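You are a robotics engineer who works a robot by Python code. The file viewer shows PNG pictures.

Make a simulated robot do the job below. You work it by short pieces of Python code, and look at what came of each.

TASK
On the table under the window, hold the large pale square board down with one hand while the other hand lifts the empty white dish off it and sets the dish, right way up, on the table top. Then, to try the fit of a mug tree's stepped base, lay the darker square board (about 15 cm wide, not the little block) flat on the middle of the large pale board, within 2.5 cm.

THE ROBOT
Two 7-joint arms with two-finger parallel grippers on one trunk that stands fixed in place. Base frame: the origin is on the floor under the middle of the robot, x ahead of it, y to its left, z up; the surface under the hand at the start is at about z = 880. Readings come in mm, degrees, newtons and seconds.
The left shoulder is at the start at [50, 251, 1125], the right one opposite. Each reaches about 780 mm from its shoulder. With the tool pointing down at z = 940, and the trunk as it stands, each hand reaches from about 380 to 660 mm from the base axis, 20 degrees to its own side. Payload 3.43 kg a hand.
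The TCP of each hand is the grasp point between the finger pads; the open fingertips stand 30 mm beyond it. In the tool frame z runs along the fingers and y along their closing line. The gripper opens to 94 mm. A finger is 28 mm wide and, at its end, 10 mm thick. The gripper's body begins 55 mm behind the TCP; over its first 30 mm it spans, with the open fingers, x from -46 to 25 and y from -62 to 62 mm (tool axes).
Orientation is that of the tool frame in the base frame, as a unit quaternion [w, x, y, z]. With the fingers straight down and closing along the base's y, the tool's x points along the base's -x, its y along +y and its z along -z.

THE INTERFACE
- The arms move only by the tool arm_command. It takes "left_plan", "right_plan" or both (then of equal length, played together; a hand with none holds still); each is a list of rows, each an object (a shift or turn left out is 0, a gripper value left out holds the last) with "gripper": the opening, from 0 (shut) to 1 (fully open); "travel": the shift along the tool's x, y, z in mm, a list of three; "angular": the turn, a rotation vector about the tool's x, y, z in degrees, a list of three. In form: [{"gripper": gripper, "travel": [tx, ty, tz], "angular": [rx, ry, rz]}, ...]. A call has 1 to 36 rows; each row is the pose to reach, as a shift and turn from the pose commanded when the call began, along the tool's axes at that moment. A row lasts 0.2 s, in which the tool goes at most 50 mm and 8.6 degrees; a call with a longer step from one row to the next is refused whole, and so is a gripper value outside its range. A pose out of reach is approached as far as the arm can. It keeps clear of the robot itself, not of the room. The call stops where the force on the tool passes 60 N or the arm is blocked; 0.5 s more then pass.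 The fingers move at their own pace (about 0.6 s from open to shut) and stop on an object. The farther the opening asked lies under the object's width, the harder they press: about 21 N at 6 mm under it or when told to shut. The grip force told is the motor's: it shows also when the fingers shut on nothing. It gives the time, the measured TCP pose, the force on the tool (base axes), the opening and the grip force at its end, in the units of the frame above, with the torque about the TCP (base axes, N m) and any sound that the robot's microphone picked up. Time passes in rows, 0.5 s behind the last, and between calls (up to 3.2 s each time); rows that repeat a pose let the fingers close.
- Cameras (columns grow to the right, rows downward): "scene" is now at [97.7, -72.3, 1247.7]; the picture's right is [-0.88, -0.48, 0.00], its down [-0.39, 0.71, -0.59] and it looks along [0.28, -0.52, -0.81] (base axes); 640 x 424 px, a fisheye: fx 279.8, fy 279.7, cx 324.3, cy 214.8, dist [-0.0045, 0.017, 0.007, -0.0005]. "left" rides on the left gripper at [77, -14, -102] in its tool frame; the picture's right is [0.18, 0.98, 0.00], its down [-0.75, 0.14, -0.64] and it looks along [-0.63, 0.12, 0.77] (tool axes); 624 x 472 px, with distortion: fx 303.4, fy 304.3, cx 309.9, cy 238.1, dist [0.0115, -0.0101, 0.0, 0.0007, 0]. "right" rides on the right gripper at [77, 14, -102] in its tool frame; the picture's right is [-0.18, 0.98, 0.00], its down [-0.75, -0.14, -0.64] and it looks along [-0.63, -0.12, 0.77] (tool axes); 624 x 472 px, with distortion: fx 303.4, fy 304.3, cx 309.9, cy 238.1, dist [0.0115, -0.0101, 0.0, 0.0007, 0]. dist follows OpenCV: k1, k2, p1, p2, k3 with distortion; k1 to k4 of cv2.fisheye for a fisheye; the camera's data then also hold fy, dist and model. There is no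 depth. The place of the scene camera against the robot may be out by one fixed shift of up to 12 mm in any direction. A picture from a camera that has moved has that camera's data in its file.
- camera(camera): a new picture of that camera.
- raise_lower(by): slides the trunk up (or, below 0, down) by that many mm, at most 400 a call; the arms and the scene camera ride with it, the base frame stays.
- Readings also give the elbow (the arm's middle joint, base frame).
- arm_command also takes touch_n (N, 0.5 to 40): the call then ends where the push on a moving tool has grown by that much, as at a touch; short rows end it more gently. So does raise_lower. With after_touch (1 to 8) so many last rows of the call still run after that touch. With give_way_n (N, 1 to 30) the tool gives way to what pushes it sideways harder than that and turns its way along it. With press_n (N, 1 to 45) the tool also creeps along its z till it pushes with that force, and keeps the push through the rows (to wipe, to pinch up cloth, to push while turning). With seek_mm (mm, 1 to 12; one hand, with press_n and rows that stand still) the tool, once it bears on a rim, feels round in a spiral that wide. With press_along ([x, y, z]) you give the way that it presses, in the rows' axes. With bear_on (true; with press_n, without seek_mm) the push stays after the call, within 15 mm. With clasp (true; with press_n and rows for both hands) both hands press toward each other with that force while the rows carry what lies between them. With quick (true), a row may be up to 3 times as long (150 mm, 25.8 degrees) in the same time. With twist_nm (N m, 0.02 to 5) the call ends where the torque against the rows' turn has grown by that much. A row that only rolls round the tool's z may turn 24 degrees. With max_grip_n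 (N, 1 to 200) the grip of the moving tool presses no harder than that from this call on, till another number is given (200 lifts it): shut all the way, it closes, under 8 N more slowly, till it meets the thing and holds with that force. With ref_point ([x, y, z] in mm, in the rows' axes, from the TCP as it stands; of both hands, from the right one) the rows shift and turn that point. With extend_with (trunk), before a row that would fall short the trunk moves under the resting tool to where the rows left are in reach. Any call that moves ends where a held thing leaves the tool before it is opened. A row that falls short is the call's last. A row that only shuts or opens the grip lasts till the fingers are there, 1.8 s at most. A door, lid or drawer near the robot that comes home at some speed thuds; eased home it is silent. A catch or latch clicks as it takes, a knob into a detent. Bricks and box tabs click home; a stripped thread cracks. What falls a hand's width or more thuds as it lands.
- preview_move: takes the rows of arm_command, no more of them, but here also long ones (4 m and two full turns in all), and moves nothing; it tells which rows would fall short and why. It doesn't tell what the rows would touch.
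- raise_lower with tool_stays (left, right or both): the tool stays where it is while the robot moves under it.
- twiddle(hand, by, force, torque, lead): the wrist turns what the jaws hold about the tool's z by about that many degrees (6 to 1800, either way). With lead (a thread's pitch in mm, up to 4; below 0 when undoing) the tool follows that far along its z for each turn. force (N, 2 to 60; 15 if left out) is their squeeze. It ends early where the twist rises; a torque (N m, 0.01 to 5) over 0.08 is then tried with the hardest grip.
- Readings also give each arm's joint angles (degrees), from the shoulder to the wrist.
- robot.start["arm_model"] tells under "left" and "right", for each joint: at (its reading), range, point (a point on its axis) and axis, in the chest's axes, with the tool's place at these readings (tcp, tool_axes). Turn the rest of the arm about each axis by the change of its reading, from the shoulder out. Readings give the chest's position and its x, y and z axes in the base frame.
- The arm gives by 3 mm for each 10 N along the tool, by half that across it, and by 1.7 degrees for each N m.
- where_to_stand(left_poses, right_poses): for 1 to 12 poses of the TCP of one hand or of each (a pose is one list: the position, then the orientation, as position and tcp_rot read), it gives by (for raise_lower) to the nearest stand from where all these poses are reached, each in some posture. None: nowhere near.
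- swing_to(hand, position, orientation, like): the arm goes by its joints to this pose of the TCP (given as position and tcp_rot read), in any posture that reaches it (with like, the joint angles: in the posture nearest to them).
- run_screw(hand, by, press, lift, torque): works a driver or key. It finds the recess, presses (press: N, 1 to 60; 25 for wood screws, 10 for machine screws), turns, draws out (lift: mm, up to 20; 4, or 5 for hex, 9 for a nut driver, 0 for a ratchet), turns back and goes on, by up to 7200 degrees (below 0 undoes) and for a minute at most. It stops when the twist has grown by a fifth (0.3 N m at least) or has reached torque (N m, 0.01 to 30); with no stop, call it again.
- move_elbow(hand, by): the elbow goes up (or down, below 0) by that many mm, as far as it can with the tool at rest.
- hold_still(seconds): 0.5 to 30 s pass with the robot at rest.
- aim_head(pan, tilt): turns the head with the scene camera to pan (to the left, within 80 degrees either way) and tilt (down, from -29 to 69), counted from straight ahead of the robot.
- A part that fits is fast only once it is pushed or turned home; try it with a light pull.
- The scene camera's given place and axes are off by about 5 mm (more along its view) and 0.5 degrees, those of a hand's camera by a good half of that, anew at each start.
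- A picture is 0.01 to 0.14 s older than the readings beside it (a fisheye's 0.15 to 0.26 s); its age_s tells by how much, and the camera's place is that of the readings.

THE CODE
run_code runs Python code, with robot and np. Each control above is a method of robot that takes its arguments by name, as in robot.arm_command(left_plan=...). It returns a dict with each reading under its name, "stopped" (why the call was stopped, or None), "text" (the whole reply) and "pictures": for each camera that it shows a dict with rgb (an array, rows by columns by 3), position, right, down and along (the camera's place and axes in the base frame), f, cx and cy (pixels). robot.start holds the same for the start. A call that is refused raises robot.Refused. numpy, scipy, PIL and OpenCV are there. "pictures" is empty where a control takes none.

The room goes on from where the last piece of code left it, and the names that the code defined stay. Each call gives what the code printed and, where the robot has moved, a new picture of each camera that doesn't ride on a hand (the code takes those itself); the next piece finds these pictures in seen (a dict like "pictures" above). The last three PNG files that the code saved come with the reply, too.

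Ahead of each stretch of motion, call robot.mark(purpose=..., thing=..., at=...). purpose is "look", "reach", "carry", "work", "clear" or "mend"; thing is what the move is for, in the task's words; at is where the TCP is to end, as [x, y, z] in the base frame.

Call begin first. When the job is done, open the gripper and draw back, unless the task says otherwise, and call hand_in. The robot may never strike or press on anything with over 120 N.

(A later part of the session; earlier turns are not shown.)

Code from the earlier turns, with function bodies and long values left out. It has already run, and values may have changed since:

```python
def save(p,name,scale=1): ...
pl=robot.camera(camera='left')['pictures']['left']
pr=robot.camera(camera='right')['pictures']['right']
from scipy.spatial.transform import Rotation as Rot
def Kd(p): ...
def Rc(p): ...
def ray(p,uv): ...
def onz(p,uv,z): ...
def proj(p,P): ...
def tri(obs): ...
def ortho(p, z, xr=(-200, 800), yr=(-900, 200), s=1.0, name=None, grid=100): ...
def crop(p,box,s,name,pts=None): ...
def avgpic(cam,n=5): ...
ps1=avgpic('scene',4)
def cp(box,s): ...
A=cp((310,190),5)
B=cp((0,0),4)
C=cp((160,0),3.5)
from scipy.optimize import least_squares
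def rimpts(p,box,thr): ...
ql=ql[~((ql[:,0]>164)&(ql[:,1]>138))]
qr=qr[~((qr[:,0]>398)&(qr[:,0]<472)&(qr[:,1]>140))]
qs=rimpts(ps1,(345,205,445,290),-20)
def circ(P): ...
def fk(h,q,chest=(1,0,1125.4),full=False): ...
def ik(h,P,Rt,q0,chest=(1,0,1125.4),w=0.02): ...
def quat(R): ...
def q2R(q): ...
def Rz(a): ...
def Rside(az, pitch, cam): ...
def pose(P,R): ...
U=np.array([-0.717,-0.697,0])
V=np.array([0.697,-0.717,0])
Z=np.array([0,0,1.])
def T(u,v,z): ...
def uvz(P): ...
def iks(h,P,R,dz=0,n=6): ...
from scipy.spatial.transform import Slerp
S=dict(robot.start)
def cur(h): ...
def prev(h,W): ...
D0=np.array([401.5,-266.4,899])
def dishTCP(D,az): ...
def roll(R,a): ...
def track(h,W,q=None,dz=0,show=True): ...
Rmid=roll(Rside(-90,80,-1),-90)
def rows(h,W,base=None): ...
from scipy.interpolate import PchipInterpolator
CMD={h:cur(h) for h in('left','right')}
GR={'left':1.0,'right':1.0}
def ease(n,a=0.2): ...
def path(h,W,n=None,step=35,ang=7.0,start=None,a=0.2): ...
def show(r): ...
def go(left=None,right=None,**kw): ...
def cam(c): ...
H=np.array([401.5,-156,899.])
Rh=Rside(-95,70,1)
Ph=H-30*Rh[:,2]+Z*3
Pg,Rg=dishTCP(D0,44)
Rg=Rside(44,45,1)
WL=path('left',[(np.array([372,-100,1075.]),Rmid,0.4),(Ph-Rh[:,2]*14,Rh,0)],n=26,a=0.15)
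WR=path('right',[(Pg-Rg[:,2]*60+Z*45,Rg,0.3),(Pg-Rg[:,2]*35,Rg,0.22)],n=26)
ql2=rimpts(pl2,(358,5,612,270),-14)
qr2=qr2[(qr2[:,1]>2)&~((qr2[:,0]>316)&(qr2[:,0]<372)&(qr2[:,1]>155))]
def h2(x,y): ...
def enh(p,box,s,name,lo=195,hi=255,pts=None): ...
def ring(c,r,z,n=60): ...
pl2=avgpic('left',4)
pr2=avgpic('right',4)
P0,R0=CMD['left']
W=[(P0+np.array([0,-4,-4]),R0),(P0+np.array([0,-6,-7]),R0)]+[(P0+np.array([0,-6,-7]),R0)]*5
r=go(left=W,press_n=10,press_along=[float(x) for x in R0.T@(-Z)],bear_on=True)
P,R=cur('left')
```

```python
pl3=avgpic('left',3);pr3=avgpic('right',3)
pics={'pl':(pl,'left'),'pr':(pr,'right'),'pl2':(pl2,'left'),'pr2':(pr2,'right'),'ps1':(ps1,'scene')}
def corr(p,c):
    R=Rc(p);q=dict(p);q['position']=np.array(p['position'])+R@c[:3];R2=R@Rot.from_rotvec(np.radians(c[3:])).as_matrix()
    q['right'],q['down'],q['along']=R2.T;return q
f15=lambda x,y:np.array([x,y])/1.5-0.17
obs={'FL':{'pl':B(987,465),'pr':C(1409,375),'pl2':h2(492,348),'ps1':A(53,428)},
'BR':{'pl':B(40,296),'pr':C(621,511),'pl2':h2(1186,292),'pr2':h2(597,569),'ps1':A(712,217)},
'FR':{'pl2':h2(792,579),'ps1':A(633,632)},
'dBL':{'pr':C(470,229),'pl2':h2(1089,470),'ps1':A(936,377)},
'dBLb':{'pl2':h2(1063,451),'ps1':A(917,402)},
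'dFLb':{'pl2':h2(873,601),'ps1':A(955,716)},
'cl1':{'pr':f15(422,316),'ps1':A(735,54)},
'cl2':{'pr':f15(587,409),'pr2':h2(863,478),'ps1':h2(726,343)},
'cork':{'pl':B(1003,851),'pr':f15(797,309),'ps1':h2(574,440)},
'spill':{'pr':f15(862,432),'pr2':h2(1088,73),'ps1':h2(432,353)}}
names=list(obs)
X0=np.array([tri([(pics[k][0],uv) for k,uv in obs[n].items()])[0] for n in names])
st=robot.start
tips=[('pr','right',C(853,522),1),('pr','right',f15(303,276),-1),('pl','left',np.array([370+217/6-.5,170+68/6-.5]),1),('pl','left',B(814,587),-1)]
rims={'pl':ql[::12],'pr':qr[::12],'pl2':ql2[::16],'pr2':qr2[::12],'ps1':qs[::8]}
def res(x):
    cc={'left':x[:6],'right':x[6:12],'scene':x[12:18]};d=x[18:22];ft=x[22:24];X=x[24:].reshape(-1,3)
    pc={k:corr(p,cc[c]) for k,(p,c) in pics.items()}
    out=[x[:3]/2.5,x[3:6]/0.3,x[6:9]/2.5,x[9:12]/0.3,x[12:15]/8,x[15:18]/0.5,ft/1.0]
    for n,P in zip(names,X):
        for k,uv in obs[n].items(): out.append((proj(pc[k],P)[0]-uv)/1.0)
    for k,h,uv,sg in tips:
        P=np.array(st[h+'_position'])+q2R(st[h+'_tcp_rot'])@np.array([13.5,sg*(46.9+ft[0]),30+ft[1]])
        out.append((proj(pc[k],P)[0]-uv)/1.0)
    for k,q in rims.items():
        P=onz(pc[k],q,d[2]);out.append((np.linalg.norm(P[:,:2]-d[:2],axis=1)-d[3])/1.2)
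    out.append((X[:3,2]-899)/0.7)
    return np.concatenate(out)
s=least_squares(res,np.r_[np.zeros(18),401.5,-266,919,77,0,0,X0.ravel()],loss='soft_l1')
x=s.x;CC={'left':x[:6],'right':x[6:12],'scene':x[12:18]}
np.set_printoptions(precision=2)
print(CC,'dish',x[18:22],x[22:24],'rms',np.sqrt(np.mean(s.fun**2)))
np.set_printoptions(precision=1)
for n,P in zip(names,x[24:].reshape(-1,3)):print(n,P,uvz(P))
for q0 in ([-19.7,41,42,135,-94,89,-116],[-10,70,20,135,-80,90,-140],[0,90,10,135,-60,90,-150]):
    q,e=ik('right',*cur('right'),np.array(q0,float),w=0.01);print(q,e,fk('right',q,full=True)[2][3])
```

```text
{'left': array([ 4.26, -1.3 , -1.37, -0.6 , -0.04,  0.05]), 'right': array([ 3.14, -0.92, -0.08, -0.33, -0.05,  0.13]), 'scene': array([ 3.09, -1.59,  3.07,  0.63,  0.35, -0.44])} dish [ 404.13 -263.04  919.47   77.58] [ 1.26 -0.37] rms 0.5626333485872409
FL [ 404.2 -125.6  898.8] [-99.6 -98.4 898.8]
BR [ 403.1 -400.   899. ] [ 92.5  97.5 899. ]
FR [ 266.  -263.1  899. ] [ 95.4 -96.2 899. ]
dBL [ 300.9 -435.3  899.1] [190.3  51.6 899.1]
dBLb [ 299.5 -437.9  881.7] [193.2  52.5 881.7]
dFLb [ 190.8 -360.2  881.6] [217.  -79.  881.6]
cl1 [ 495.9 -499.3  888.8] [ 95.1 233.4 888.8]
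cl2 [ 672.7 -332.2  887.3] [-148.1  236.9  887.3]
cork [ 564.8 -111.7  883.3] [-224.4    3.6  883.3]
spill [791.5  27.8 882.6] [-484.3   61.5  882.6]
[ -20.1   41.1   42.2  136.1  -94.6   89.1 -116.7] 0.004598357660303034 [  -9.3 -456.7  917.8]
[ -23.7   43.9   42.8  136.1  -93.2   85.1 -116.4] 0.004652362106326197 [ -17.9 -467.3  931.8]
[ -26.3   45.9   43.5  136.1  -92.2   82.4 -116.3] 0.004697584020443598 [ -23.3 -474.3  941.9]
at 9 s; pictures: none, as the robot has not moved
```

```python
A2=cp((350,0),4);B2=cp((280,0),4)
rl=[A2(*p) for p in ((600,225),(700,222),(770,255),(800,350),(795,470),(740,610),(640,730),(520,840))]
rr=[B2(*p) for p in ((535,250),(530,400),(490,560),(440,690),(380,750))]
r0=[B(297,260),B(560,575),B(740,440),B(400,165),B(400,505),B(690,545)]
Dc=np.array([404.1,-263.0])
for z in (900,902,904,906,908):
    print(z,[np.linalg.norm(onz(corr(p,CC[c]),q,z)[:,:2]-Dc,axis=1) for p,c,q in((pl2,'left',rl),(pr2,'right',rr),(pl,'left',r0))])
crop(corr(pr3,CC['right']),(230,40,400,240),6,'a.png',ring(Dc,77.6,919.5))
crop(corr(pl3,CC['left']),(220,0,624,320),3,'b.png',ring(Dc,77.6,919.5))
def ik_el(h,P,R,q0,zel):
    def f(q):
        p,Rt,pts=fk(h,q,full=True);return np.r_[p-P,200*Rot.from_matrix(Rt@R.T).as_rotvec(),0.2*(pts[3][2]-zel)]
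    s=least_squares(f,q0);return s.x,fk(h,s.x,full=True)[2][3]
q=np.array(S['right_joint angles'])
for z in (950,1000,1050,1100,1150):
    q,e=ik_el('right',*cur('right'),q,z);print(q,e)
```

```text
900 [array([57.2, 59.3, 61.7, 62.6, 66.2, 70.5, 69.1, 70. ]), array([62.8, 62.3, 62.3, 68.7, 66.3]), array([63. , 61. , 62.8, 58.1, 65.9, 60.8])]
902 [array([57.9, 59.2, 60.8, 60.8, 63.5, 67.1, 65.4, 66.4]), array([59.7, 58.6, 58.8, 65.7, 64.2]), array([62. , 59.9, 63.4, 58.1, 64.3, 60.7])]
904 [array([58.6, 59.1, 60. , 59.1, 60.8, 63.7, 61.7, 62.9]), array([56.6, 55. , 55.3, 62.9, 62.1]), array([61.1, 58.9, 64. , 58.1, 62.7, 60.6])]
906 [array([59.3, 59.2, 59.4, 57.5, 58.3, 60.3, 58. , 59.3]), array([53.6, 51.4, 51.9, 60.1, 60.2]), array([60.1, 57.9, 64.7, 58.1, 61.2, 60.5])]
908 [array([60.2, 59.5, 58.9, 56.1, 55.8, 56.9, 54.4, 55.8]), array([50.7, 47.8, 48.4, 57.3, 58.4]), array([59.2, 56.9, 65.3, 58.2, 59.6, 60.5])]
[ -28.3   47.3   44.1  136.1  -91.5   80.3 -116.3] [ -27.2 -479.4  950. ]
[ -41.9   55.3   49.5  136.1  -87.1   68.3 -116.4] [ -44.  -504.6 1000. ]
[ -58.3   61.6   58.8  136.1  -82.6   57.5 -117.5] [ -51.3 -521.  1050. ]
[ -79.2   65.8   73.1  136.1  -77.4   47.3 -119.8] [ -50.9 -530.3 1100. ]
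[-104.3   67.1   91.7  136.1  -70.5   37.3 -124. ] [ -43.2 -533.1 1150. ]
at 9 s; pictures: a.png, b.png
```

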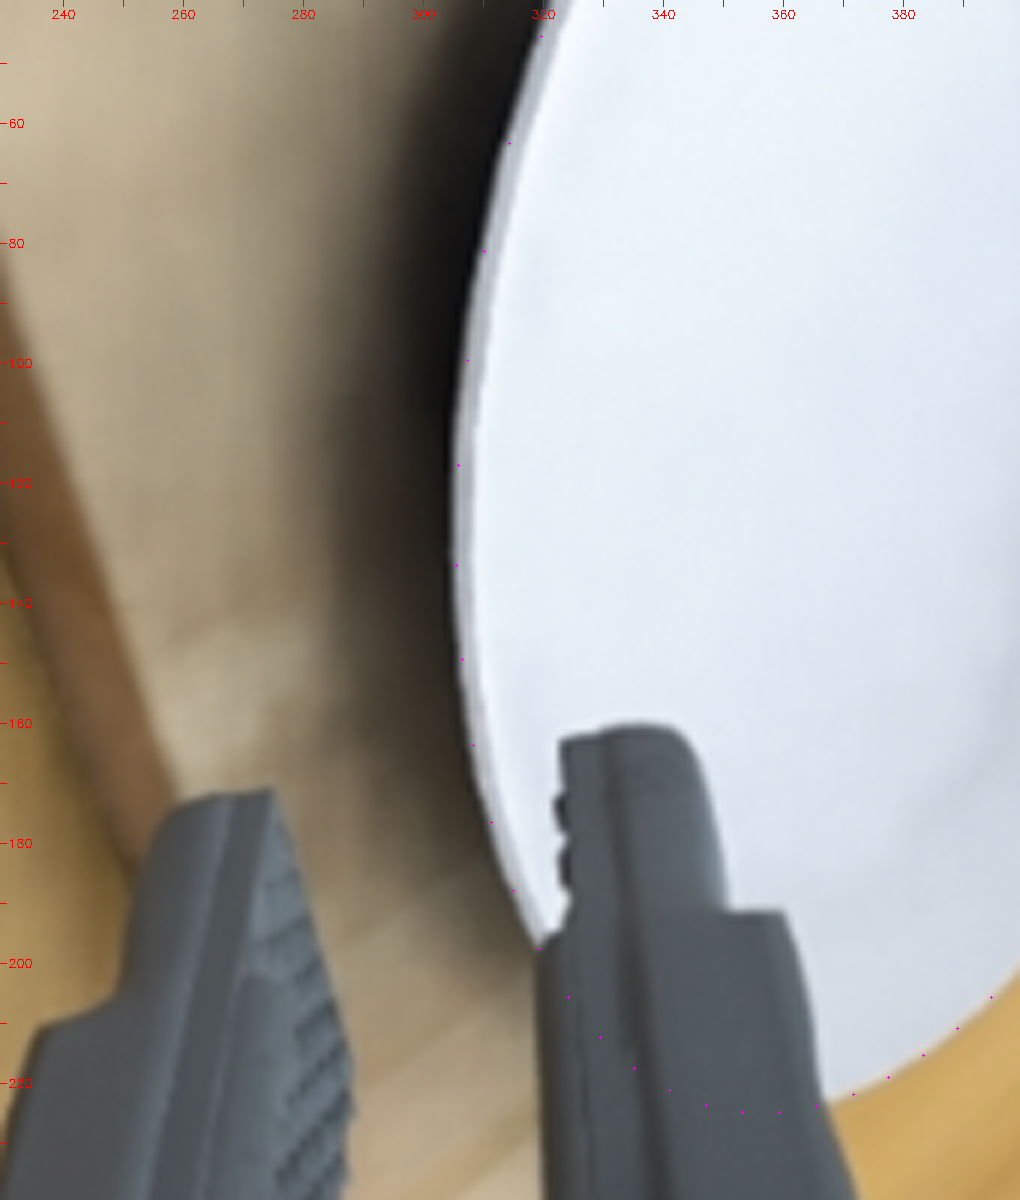

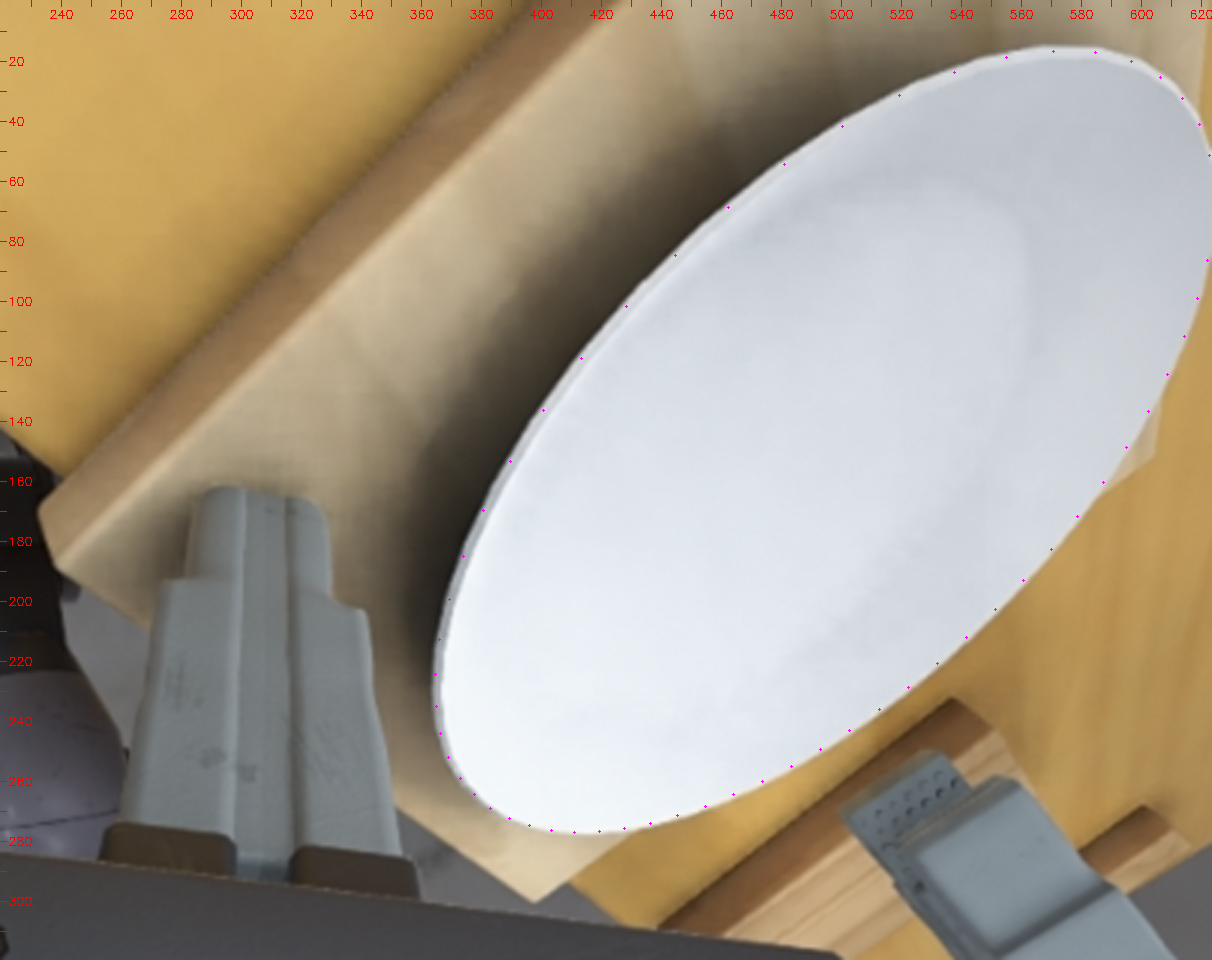

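```python
Rg=Rside(44,44,1);e44=np.array([np.cos(np.radians(44)),np.sin(np.radians(44)),0])
rim=np.array([404.1,-263.0,919.5])-e44*77.0
def gp(d): return rim+Rg[:,2]*(d-30)
robot.mark(purpose="reach",thing="empty white dish",at=[float(x) for x in gp(13.5)])
r=robot.move_elbow(hand='right',by=100);S.update(r);show(r)
W=[(gp(-12),Rg,0.16),(gp(-3),Rg,0.16),(gp(4),Rg,0.16),(gp(7),Rg,0.10),(gp(10),Rg,0.10),(gp(12),Rg,0.10),(gp(13.5),Rg,0.10)]
r=go(right=W,touch_n=3)
pr4=corr(cam('right'),CC['right']);pl4=corr(cam('left'),CC['left'])
crop(pr4,(230,40,400,260),5,'a.png',ring(Dc,77.6,919.5))
crop(pl4,(340,0,624,340),3.5,'b.png',ring(Dc,77.6,919.5))
print(gp(13.5),r.get('left_still pressing with'))
```

```text
t 10.2 stopped: None
left [404.7, -147.5, 930.4] uvz [-84.7 -82.4 930.4] F [-2.0, 2.1, 9.0] T [0.05, 0.1, -0.02] w 0.2 g 16.7 q [113.1, -13.7, -122.4, 74.5, -43.8, 45.2, 61.7] el [317.0, 164.6, 1227.2]
right [319.1, -344.3, 955.1] uvz [113.9  -0.9 955.1] F [-1.0, -0.1, -0.4] T [0.0, 0.0, 0.0] w 21.2 g 0.1 q [-45.5, 57.6, 51.4, 135.7, -85.7, 65.3, -116.5] el [-45.9, -510.2, 1010.4]
chest [0.1, -0.7, 1124.8]
t 13.1 stopped: None
left [404.7, -147.5, 930.4] uvz [-84.7 -82.4 930.4] F [-3.2, 2.8, 10.8] T [0.08, 0.12, -0.07] w 0.2 g 16.5 q [113.1, -13.7, -122.4, 74.5, -43.8, 45.2, 61.7] el [317.0, 164.6, 1227.2]
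right [338.8, -325.0, 931.8] uvz [ 86.3  -1.  931.8] F [-0.3, 0.3, 0.3] T [-0.03, -0.03, 0.01] w 9.9 g 0.1 q [-43.4, 62.1, 40.5, 134.7, -91.7, 56.4, -113.6] el [-27.9, -521.2, 1022.0]
chest [-0.0, -0.6, 1124.8]
[ 340.2 -324.7  931. ] 10
at 13 s; pictures: scene, a.png, b.png
```

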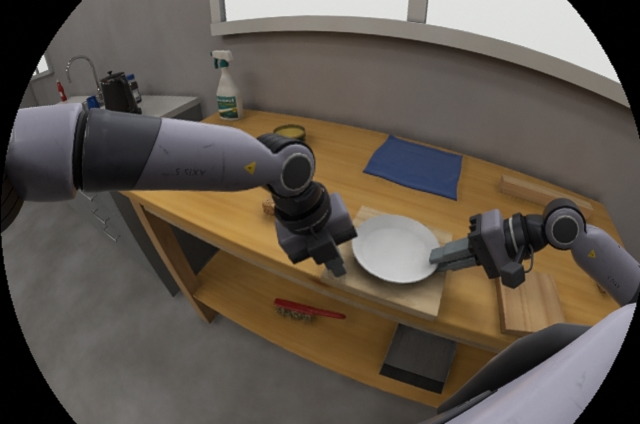

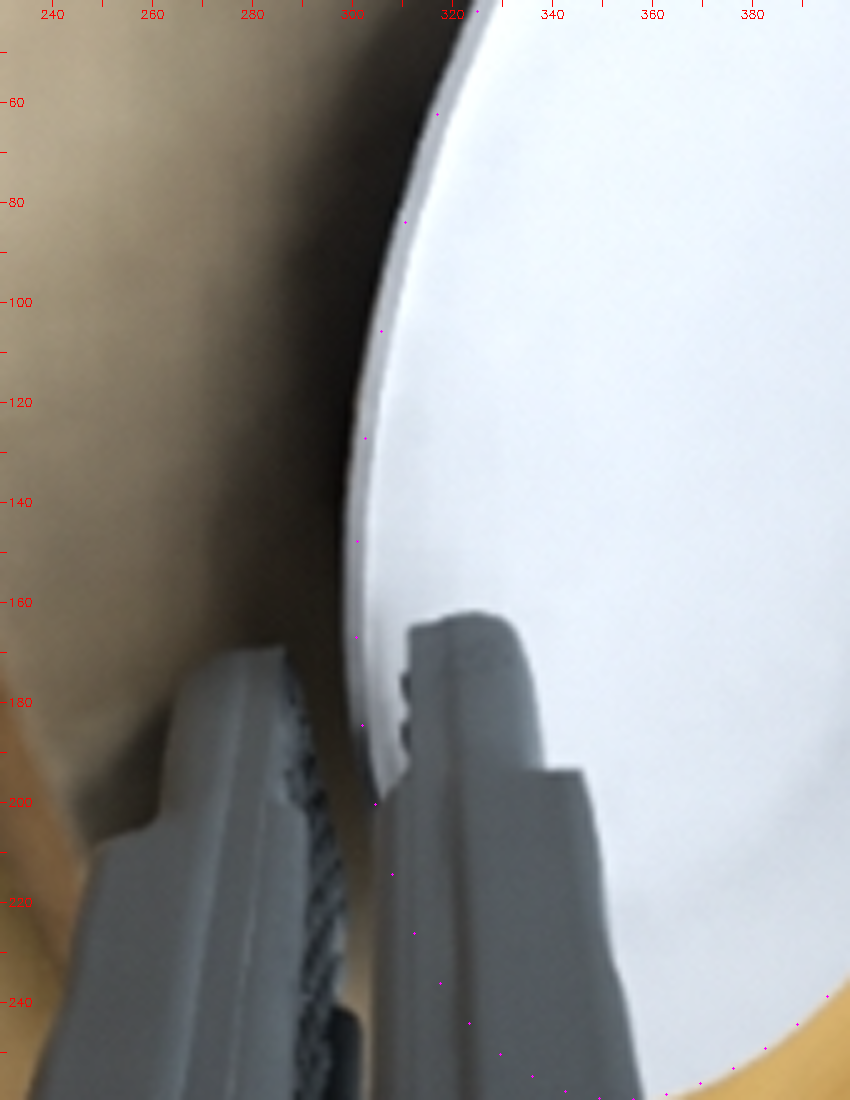

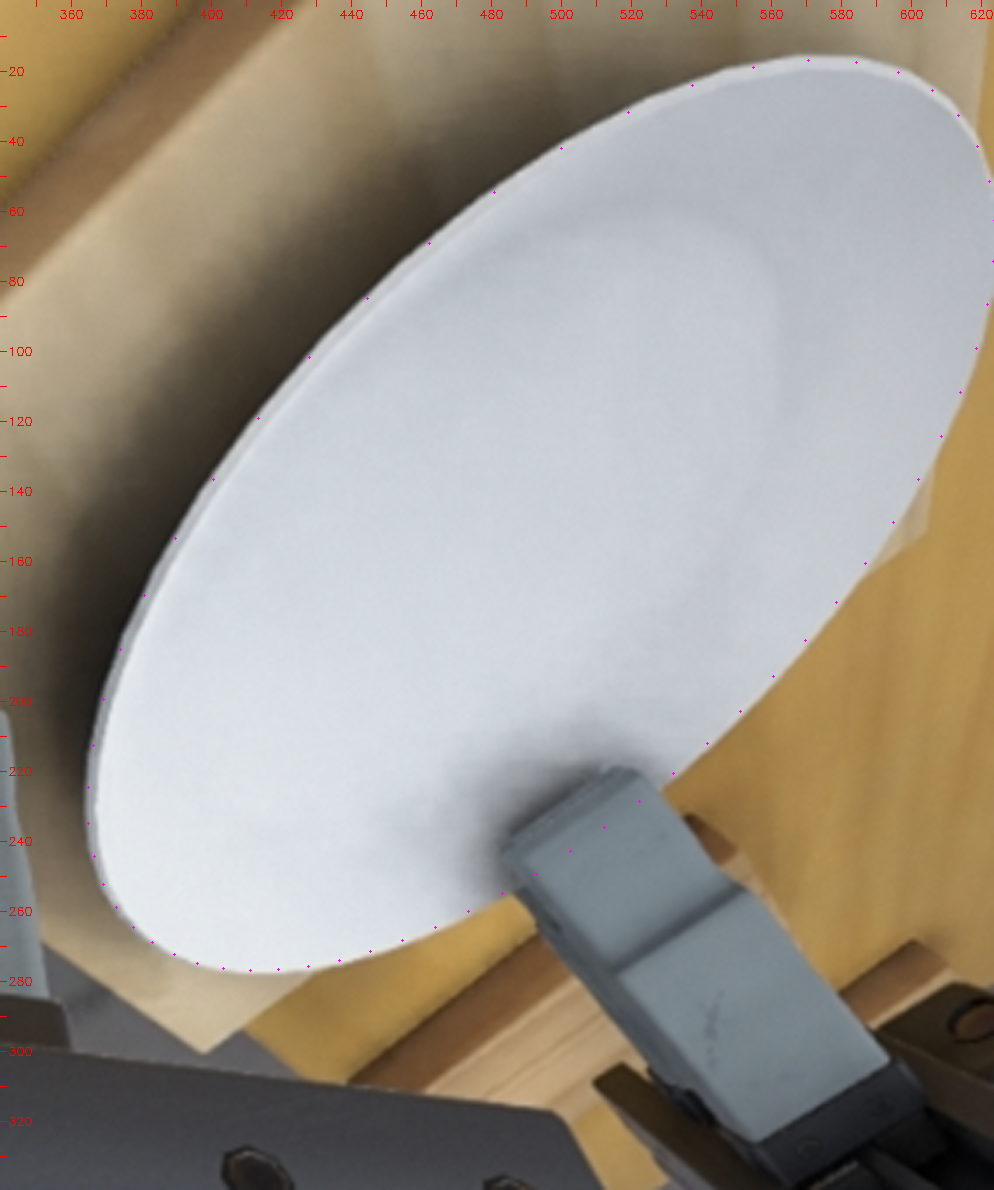

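```python
robot.mark(purpose="reach",thing="empty white dish",at=[float(x) for x in gp(16.5)])
y=Rg[:,1]
W=[(gp(14)+y*0.7,Rg,0.065),(gp(15)+y*1.2,Rg,0.065),(gp(16.5)+y*1.2,Rg,0.065),(gp(16.5)+y*1.2,Rg,0.0),(gp(16.5)+y*1.2,Rg,0.0)]
r=go(right=W)
Pgrasp=CMD['right'][0].copy()
print('width',r['right_gripper_width'])
if r['right_gripper_width']>0.6 and r['stopped'] is None:
    robot.mark(purpose="carry",thing="empty white dish",at=[float(x) for x in Pgrasp+np.array([-14,-297,-18])])
    W=[(Pgrasp+Z*z+U*u,Rg) for z,u in((3,0),(10,0),(20,1),(30,4),(36,8))]
    r=go(right=W)
pr4=corr(cam('right'),CC['right']);pl4=corr(cam('left'),CC['left'])
dd=np.array(r['right_position'])-Pgrasp
crop(pr4,(200,0,520,320),3,'a.png',ring(Dc,77.6,919.5)+dd)
crop(pl4,(240,0,624,400),3,'b.png',ring(Dc,77.6,919.5)+dd)
```

```text
t 14.3 stopped: None
left [404.7, -147.5, 930.4] uvz [-84.7 -82.4 930.4] F [-2.8, 3.5, 10.7] T [0.07, 0.09, -0.01] w 0.2 g 16.3 q [113.1, -13.7, -122.4, 74.5, -43.9, 45.2, 61.7] el [317.0, 164.6, 1227.2]
right [341.6, -322.5, 931.2] uvz [ 82.5  -0.9 931.2] F [-0.3, -0.8, 1.8] T [0.01, -0.01, 0.01] w 4.3 g 21.0 q [-43.0, 62.8, 39.6, 134.6, -92.2, 55.6, -113.0] el [-25.6, -521.3, 1023.9]
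chest [-0.1, -0.6, 1124.8]
width 4.3
t 15.8 stopped: None
left [404.7, -147.5, 930.4] uvz [-84.7 -82.4 930.4] F [-4.1, 3.4, 10.6] T [0.04, 0.08, -0.04] w 0.2 g 16.5 q [113.2, -13.7, -122.4, 74.5, -43.8, 45.2, 61.7] el [317.0, 164.6, 1227.2]
right [334.5, -329.9, 964.9] uvz [ 92.8  -0.5 964.9] F [-0.2, -0.2, 0.6] T [0.0, 0.02, 0.01] w 4.3 g 20.9 q [-42.8, 62.7, 48.3, 136.0, -86.9, 62.0, -111.4] el [-21.3, -521.0, 1023.0]
chest [-0.8, -0.2, 1124.7]
at 16 s; pictures: scene, a.png, b.png
```

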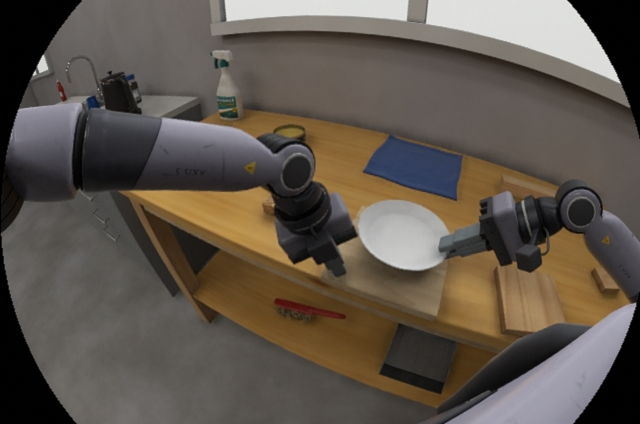

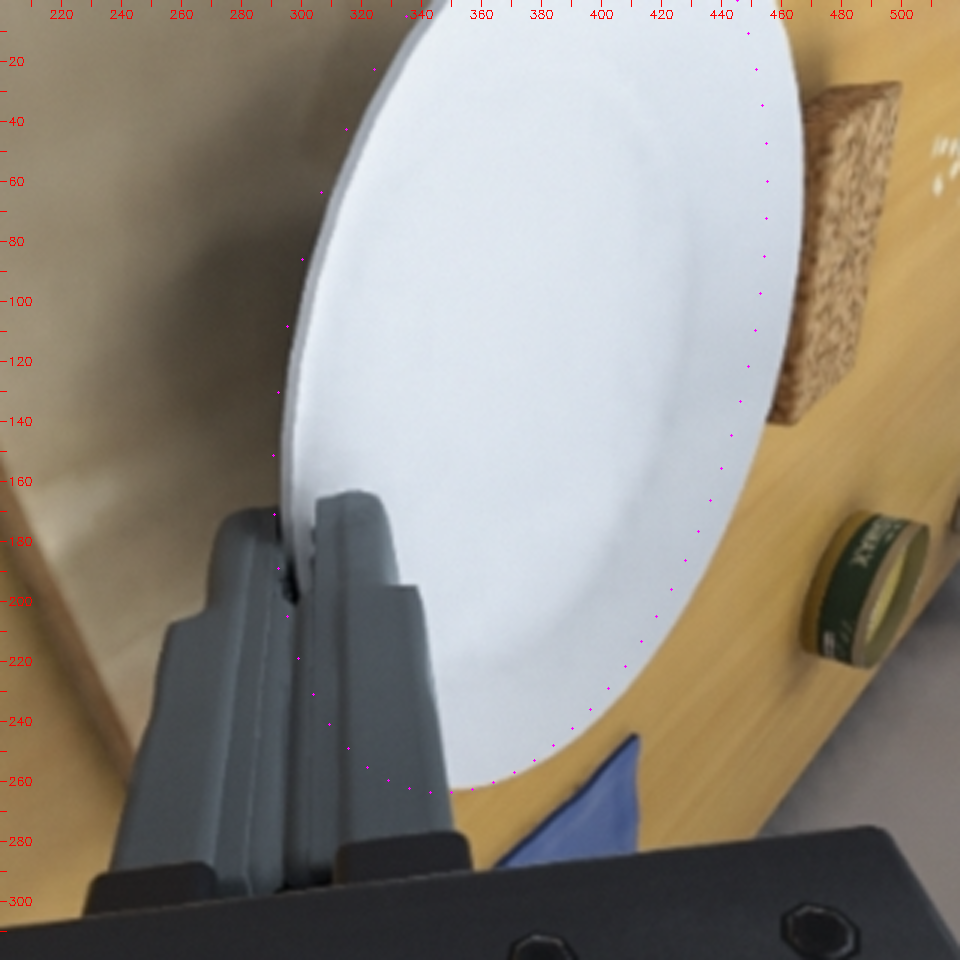

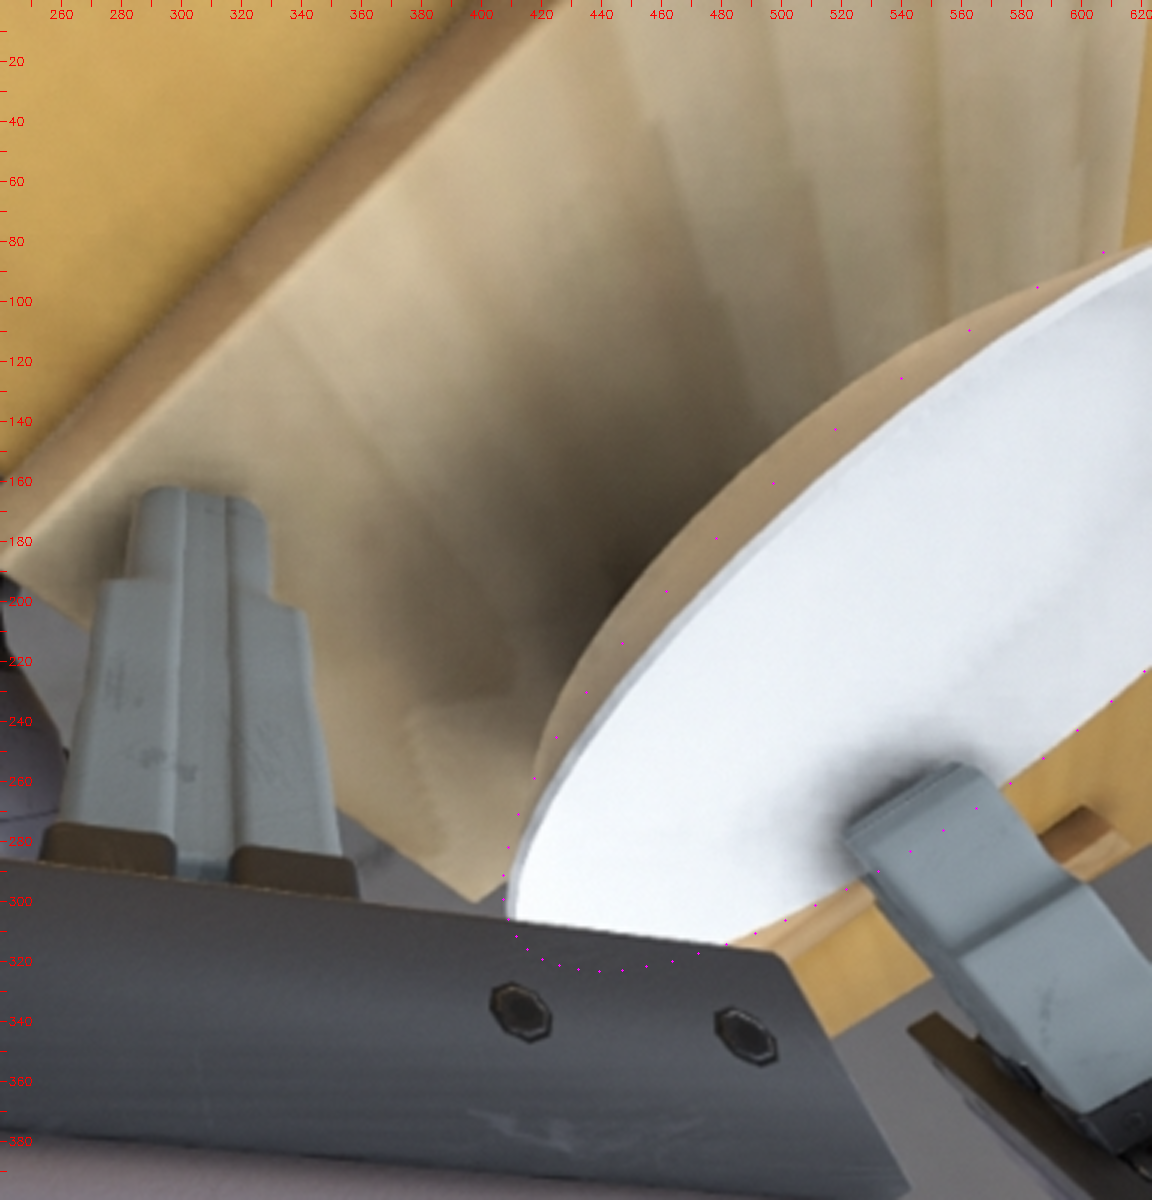

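```python
q4=rimpts(pr4,(290,0,475,270),-14); q4=q4[(q4[:,1]>2)&~((q4[:,0]<353)&(q4[:,1]>158))]
ps4=corr(cam('scene'),CC['scene'])
B4=cp((240,0),3)
l4=np.array([B4(*p) for p in((1100,270),(950,368),(800,490),(680,615),(580,750),(512,880),(800,912),(1050,750),(1140,672))])
c0=np.array([404.1,-263,919.5])+dd
def f(x):
    R=Rot.from_rotvec(np.radians(x[3]*U+x[4]*V)).as_matrix();n=R@Z;c=c0+x[:3];out=[]
    for p,q in((pr4,q4[::8]),(pl4,l4)):
        r_=ray(p,q);o=p['position'];P=o+r_*(((c-o)@n)/(r_@n))[:,None];out.append(np.linalg.norm(P-c,axis=1)-78)
    return np.concatenate(out)
s=least_squares(f,np.zeros(5));print(s.x,np.std(s.fun))
Rtilt=Rot.from_rotvec(np.radians(s.x[3]*U+s.x[4]*V)).as_matrix();cd=c0+s.x[:3]
P,R=cur('right')
Rp=Rtilt.T@R;Dp=np.array([392,-560,901.8]);Pp=Dp+Rtilt.T@(P-cd)
print(Pp,Rp[:,2]*100,'low finger corner',Pp+Rp@np.array([0,-(2.2+9.7),30]))
print(robot.preview_move(right_plan=rows('right',[(Pp+Z*40,Rp),(Pp,Rp)]))['text'])
track('right',[(Pp+Z*40,Rp),(Pp,Rp)])
```

```text
[ 1.9  2.5  2.8 -0.2  2.2] 0.7510216252020786
[ 328.6 -621.9  912.7] [ 50.   47.7 -72.2] low finger corner [ 337.5 -613.6  882.8]
every row is in reach
[ 328.6 -621.9  952.7] [ -24.1   66.7   50.6   71.8  -75.6   94.2 -163.2] 0.2 elbow [  18.6 -530.8 1025.1]
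[ 328.6 -621.9  912.7] [ -18.7   62.4   45.7   70.2  -80.2   93.4 -166.8] 0.2 elbow [  22.2 -521.6 1001.5]
at 16 s; pictures: scene
```

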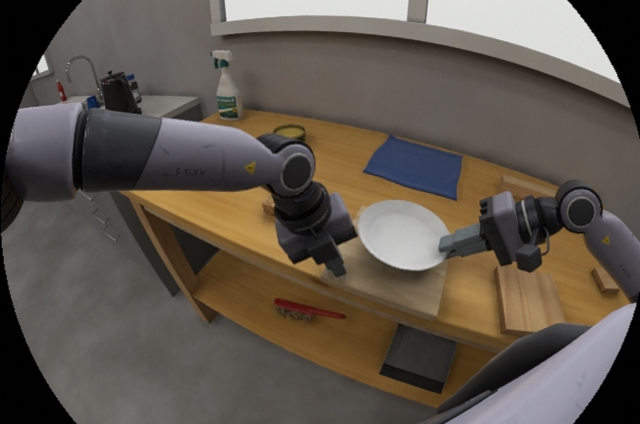

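```python
robot.mark(purpose="carry",thing="empty white dish",at=[float(x) for x in Pp])
P0=CMD['right'][0]
W=path('right',[(np.array([331,-500,962.]),Rp),(Pp+np.array([0,20,30]),Rp),(Pp+Z*10,Rp)],n=14,a=0.3)
r=go(right=W)
if r['stopped'] is None and r['right_elbow'][2]>950:
    r=go(right=[(Pp+Z*z,Rp) for z in (6,3,1.5,0,-1,-2,-3,-4)],touch_n=2.5)
pr5=corr(cam('right'),CC['right'])
crop(pr5,(100,0,560,320),2.5,'a.png',ring(Dp,77.6,901.8))
ps5=corr(cam('scene'),CC['scene']);crop(ps5,(400,150,640,340),5,'b.png')
```

```text
t 19.1 stopped: None
left [404.7, -147.5, 930.4] uvz [-84.7 -82.4 930.4] F [-2.3, 2.9, 11.3] T [0.06, 0.09, -0.02] w 0.2 g 16.0 q [113.1, -13.7, -122.4, 74.5, -43.9, 45.1, 61.7] el [317.0, 164.6, 1227.2]
right [328.0, -623.6, 921.9] uvz [302.2 205.5 921.9] F [-0.6, -0.4, -0.3] T [-0.03, 0.05, 0.0] w 4.3 g 21.3 q [-35.3, 69.4, 48.3, 69.8, -66.6, 85.5, -169.5] el [7.6, -535.4, 1042.9]
chest [-1.2, 1.1, 1125.3]
t 20.9 stopped: stopped in row 7 (right hand): the force on the tool changed by as much as was asked; the commanded pose now lies on the row's line, as far along as the tool got
left [404.7, -147.5, 930.4] uvz [-84.7 -82.4 930.4] F [-2.8, 3.0, 10.4] T [0.07, 0.12, -0.01] w 0.2 g 16.5 q [113.1, -13.7, -122.4, 74.5, -43.9, 45.1, 61.7] el [317.0, 164.6, 1227.2]
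right [329.2, -621.6, 913.2] uvz [299.9 204.9 913.2] F [-0.3, 0.6, 0.4] T [0.03, -0.01, 0.0] w 4.3 g 21.1 q [-34.6, 69.1, 46.3, 69.3, -66.2, 84.5, -170.5] el [6.9, -533.6, 1041.7]
chest [-1.3, 1.1, 1125.2]
at 21 s; pictures: scene, a.png, b.png
```

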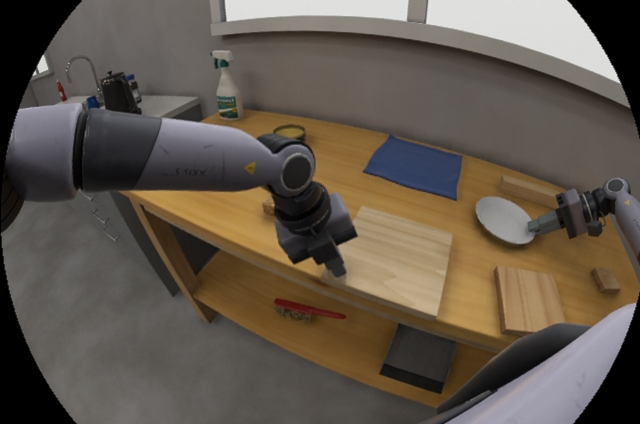

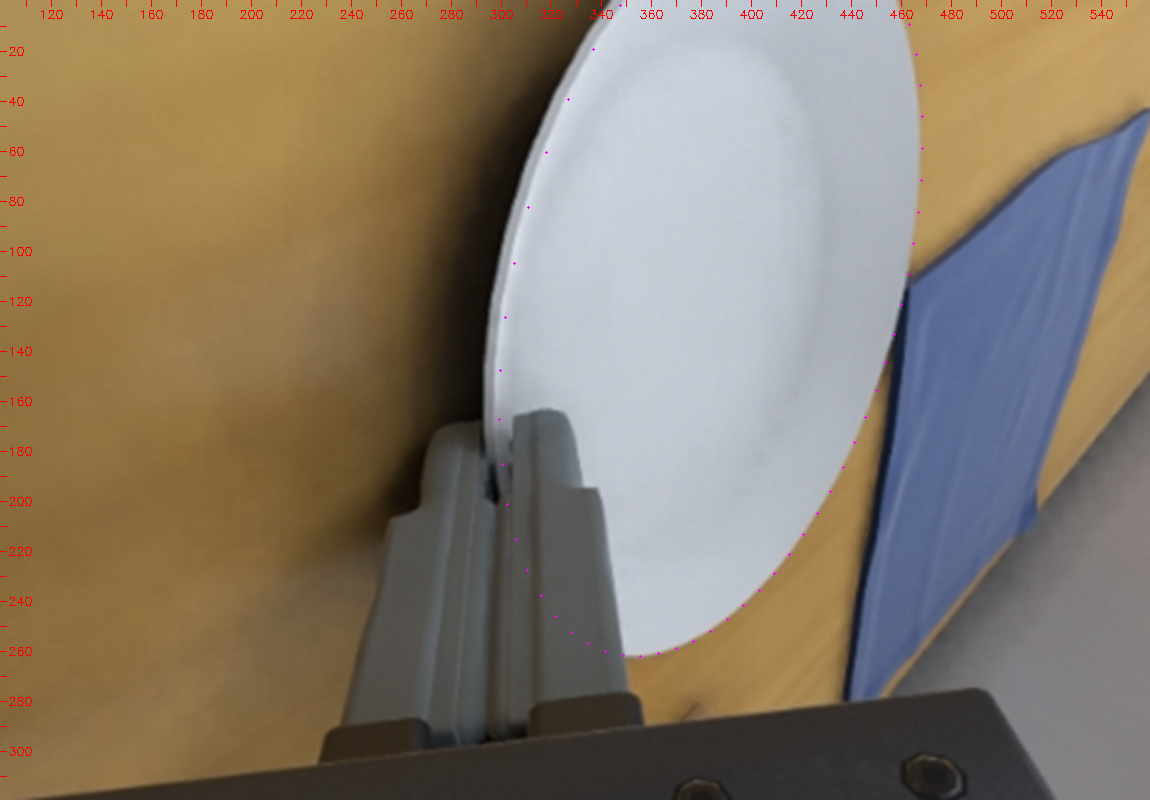

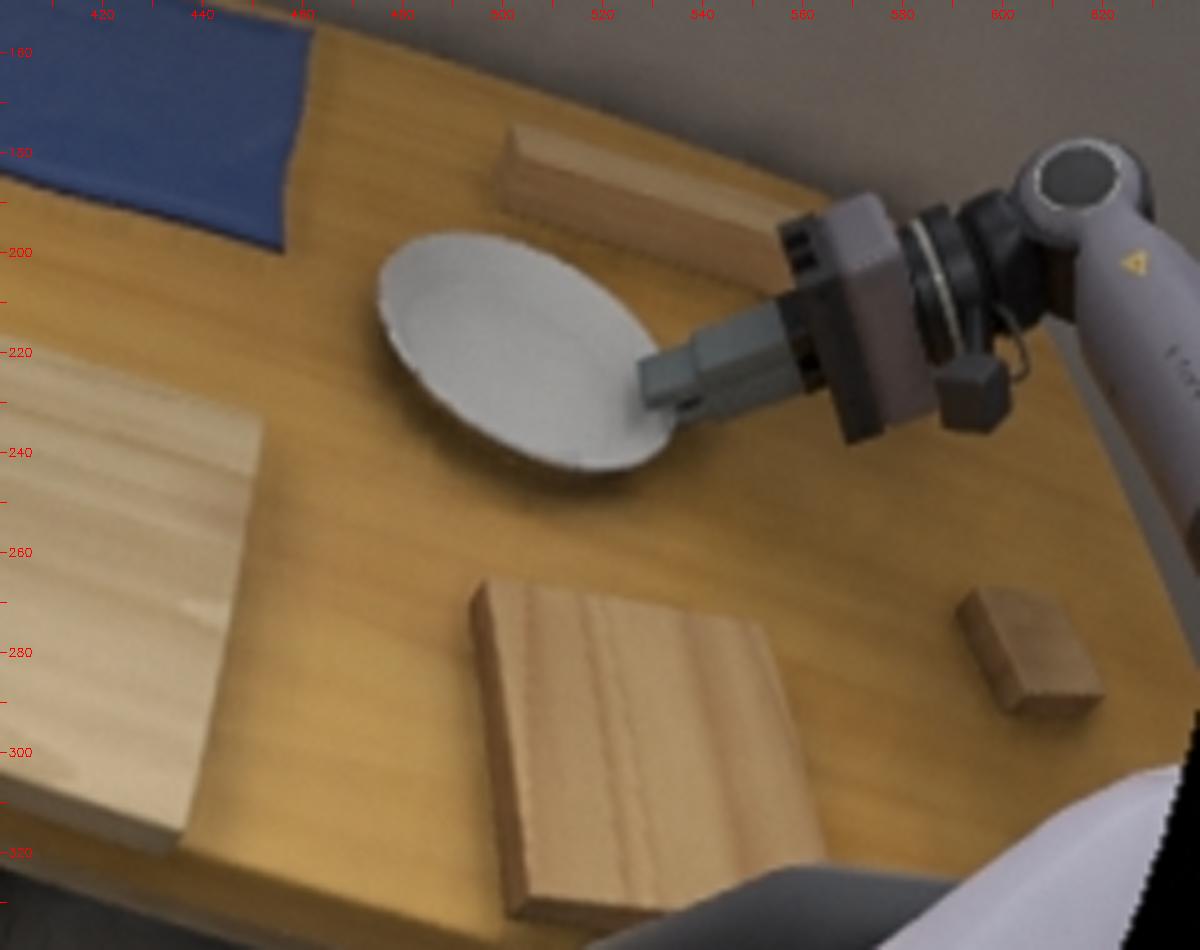

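```python
P0,R0=CMD['right']
robot.mark(purpose="clear",thing="empty white dish",at=[float(x) for x in P0-R0[:,2]*45+Z*8])
W=[(P0,R0,0.10)]+[(P0-R0[:,2]*d+Z*z,R0,g) for d,z,g in((3,0,0.10),(9,0,0.15),(19,0,0.2),(33,2,0.25),(45,8,0.3))]
r=go(right=W)
ps6=corr(avgpic('scene',3),CC['scene'])
dk=onz(ps6,[A(936,377),A(1215,425),A(974,695)],899);print('dark BL,BR,FL',dk,uvz(dk))
prc=corr(pr,CC['right']);plc=corr(pl,CC['left']);pl2c=corr(pl2,CC['left']);pr2c=corr(pr2,CC['right'])
print(onz(prc,[C(470,229),C(45,10),C(550,0)],899))
print('edge',uvz(onz(ps6,[A(0,440),A(640,650),A(800,700),A(990,757)],881.3)),uvz(onz(pl2c,[h2(152,0),h2(495,291),h2(815,566),h2(878,617)],881.3)),uvz(onz(pr2c,[h2(0,36),h2(150,0),h2(0,65),h2(250,0)],881.3)))
print('pale',uvz(onz(ps6,[A(53,428),A(712,217),A(258,77),A(633,632)],899)))
ortho(ps6,899,(50,600),(-720,-80),2,'a.png',50)
```

```text
t 23.0 stopped: None
left [404.7, -147.5, 930.4] uvz [-84.7 -82.4 930.4] F [-3.3, 3.2, 9.8] T [0.1, 0.12, -0.02] w 0.2 g 16.6 q [113.1, -13.7, -122.4, 74.5, -43.9, 45.1, 61.7] el [317.0, 164.6, 1227.2]
right [305.7, -643.2, 955.2] uvz [331.8 204.  955.2] F [0.9, -0.2, 0.2] T [0.02, 0.0, 0.0] w 28.5 g 0.1 q [-36.8, 69.7, 57.3, 66.5, -68.9, 93.3, -169.8] el [7.3, -537.2, 1048.1]
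chest [-1.2, 1.1, 1125.2]
dark BL,BR,FL [[ 298.7 -438.6  899. ]
 [ 219.  -550.8  899. ]
 [ 190.5 -356.8  899. ]] [[194.2  52.5 899. ]
 [329.5  77.3 899. ]
 [214.8 -81.6 899. ]]
[[ 301.1 -434.8  899. ]
 [ 224.8 -541.8  899. ]
 [ 249.5 -400.1  899. ]]
edge [[-119.2 -100.7  881.3]
 [ 102.6  -91.3  881.3]
 [ 159.8  -90.9  881.3]
 [ 232.1  -90.9  881.3]] [[-183.1  -92.3  881.3]
 [-101.2  -90.6  881.3]
 [ 134.1  -87.3  881.3]
 [ 244.6  -84.2  881.3]] [[158.8 -87.6 881.3]
 [134.5 -87.9 881.3]
 [161.2 -84.1 881.3]
 [117.4 -84.9 881.3]]
pale [[ -99.7  -99.8  899. ]
 [  93.3  100.4  899. ]
 [-103.2   98.2  899. ]
 [  95.3  -97.4  899. ]]
at 23 s; pictures: scene, a.png
```

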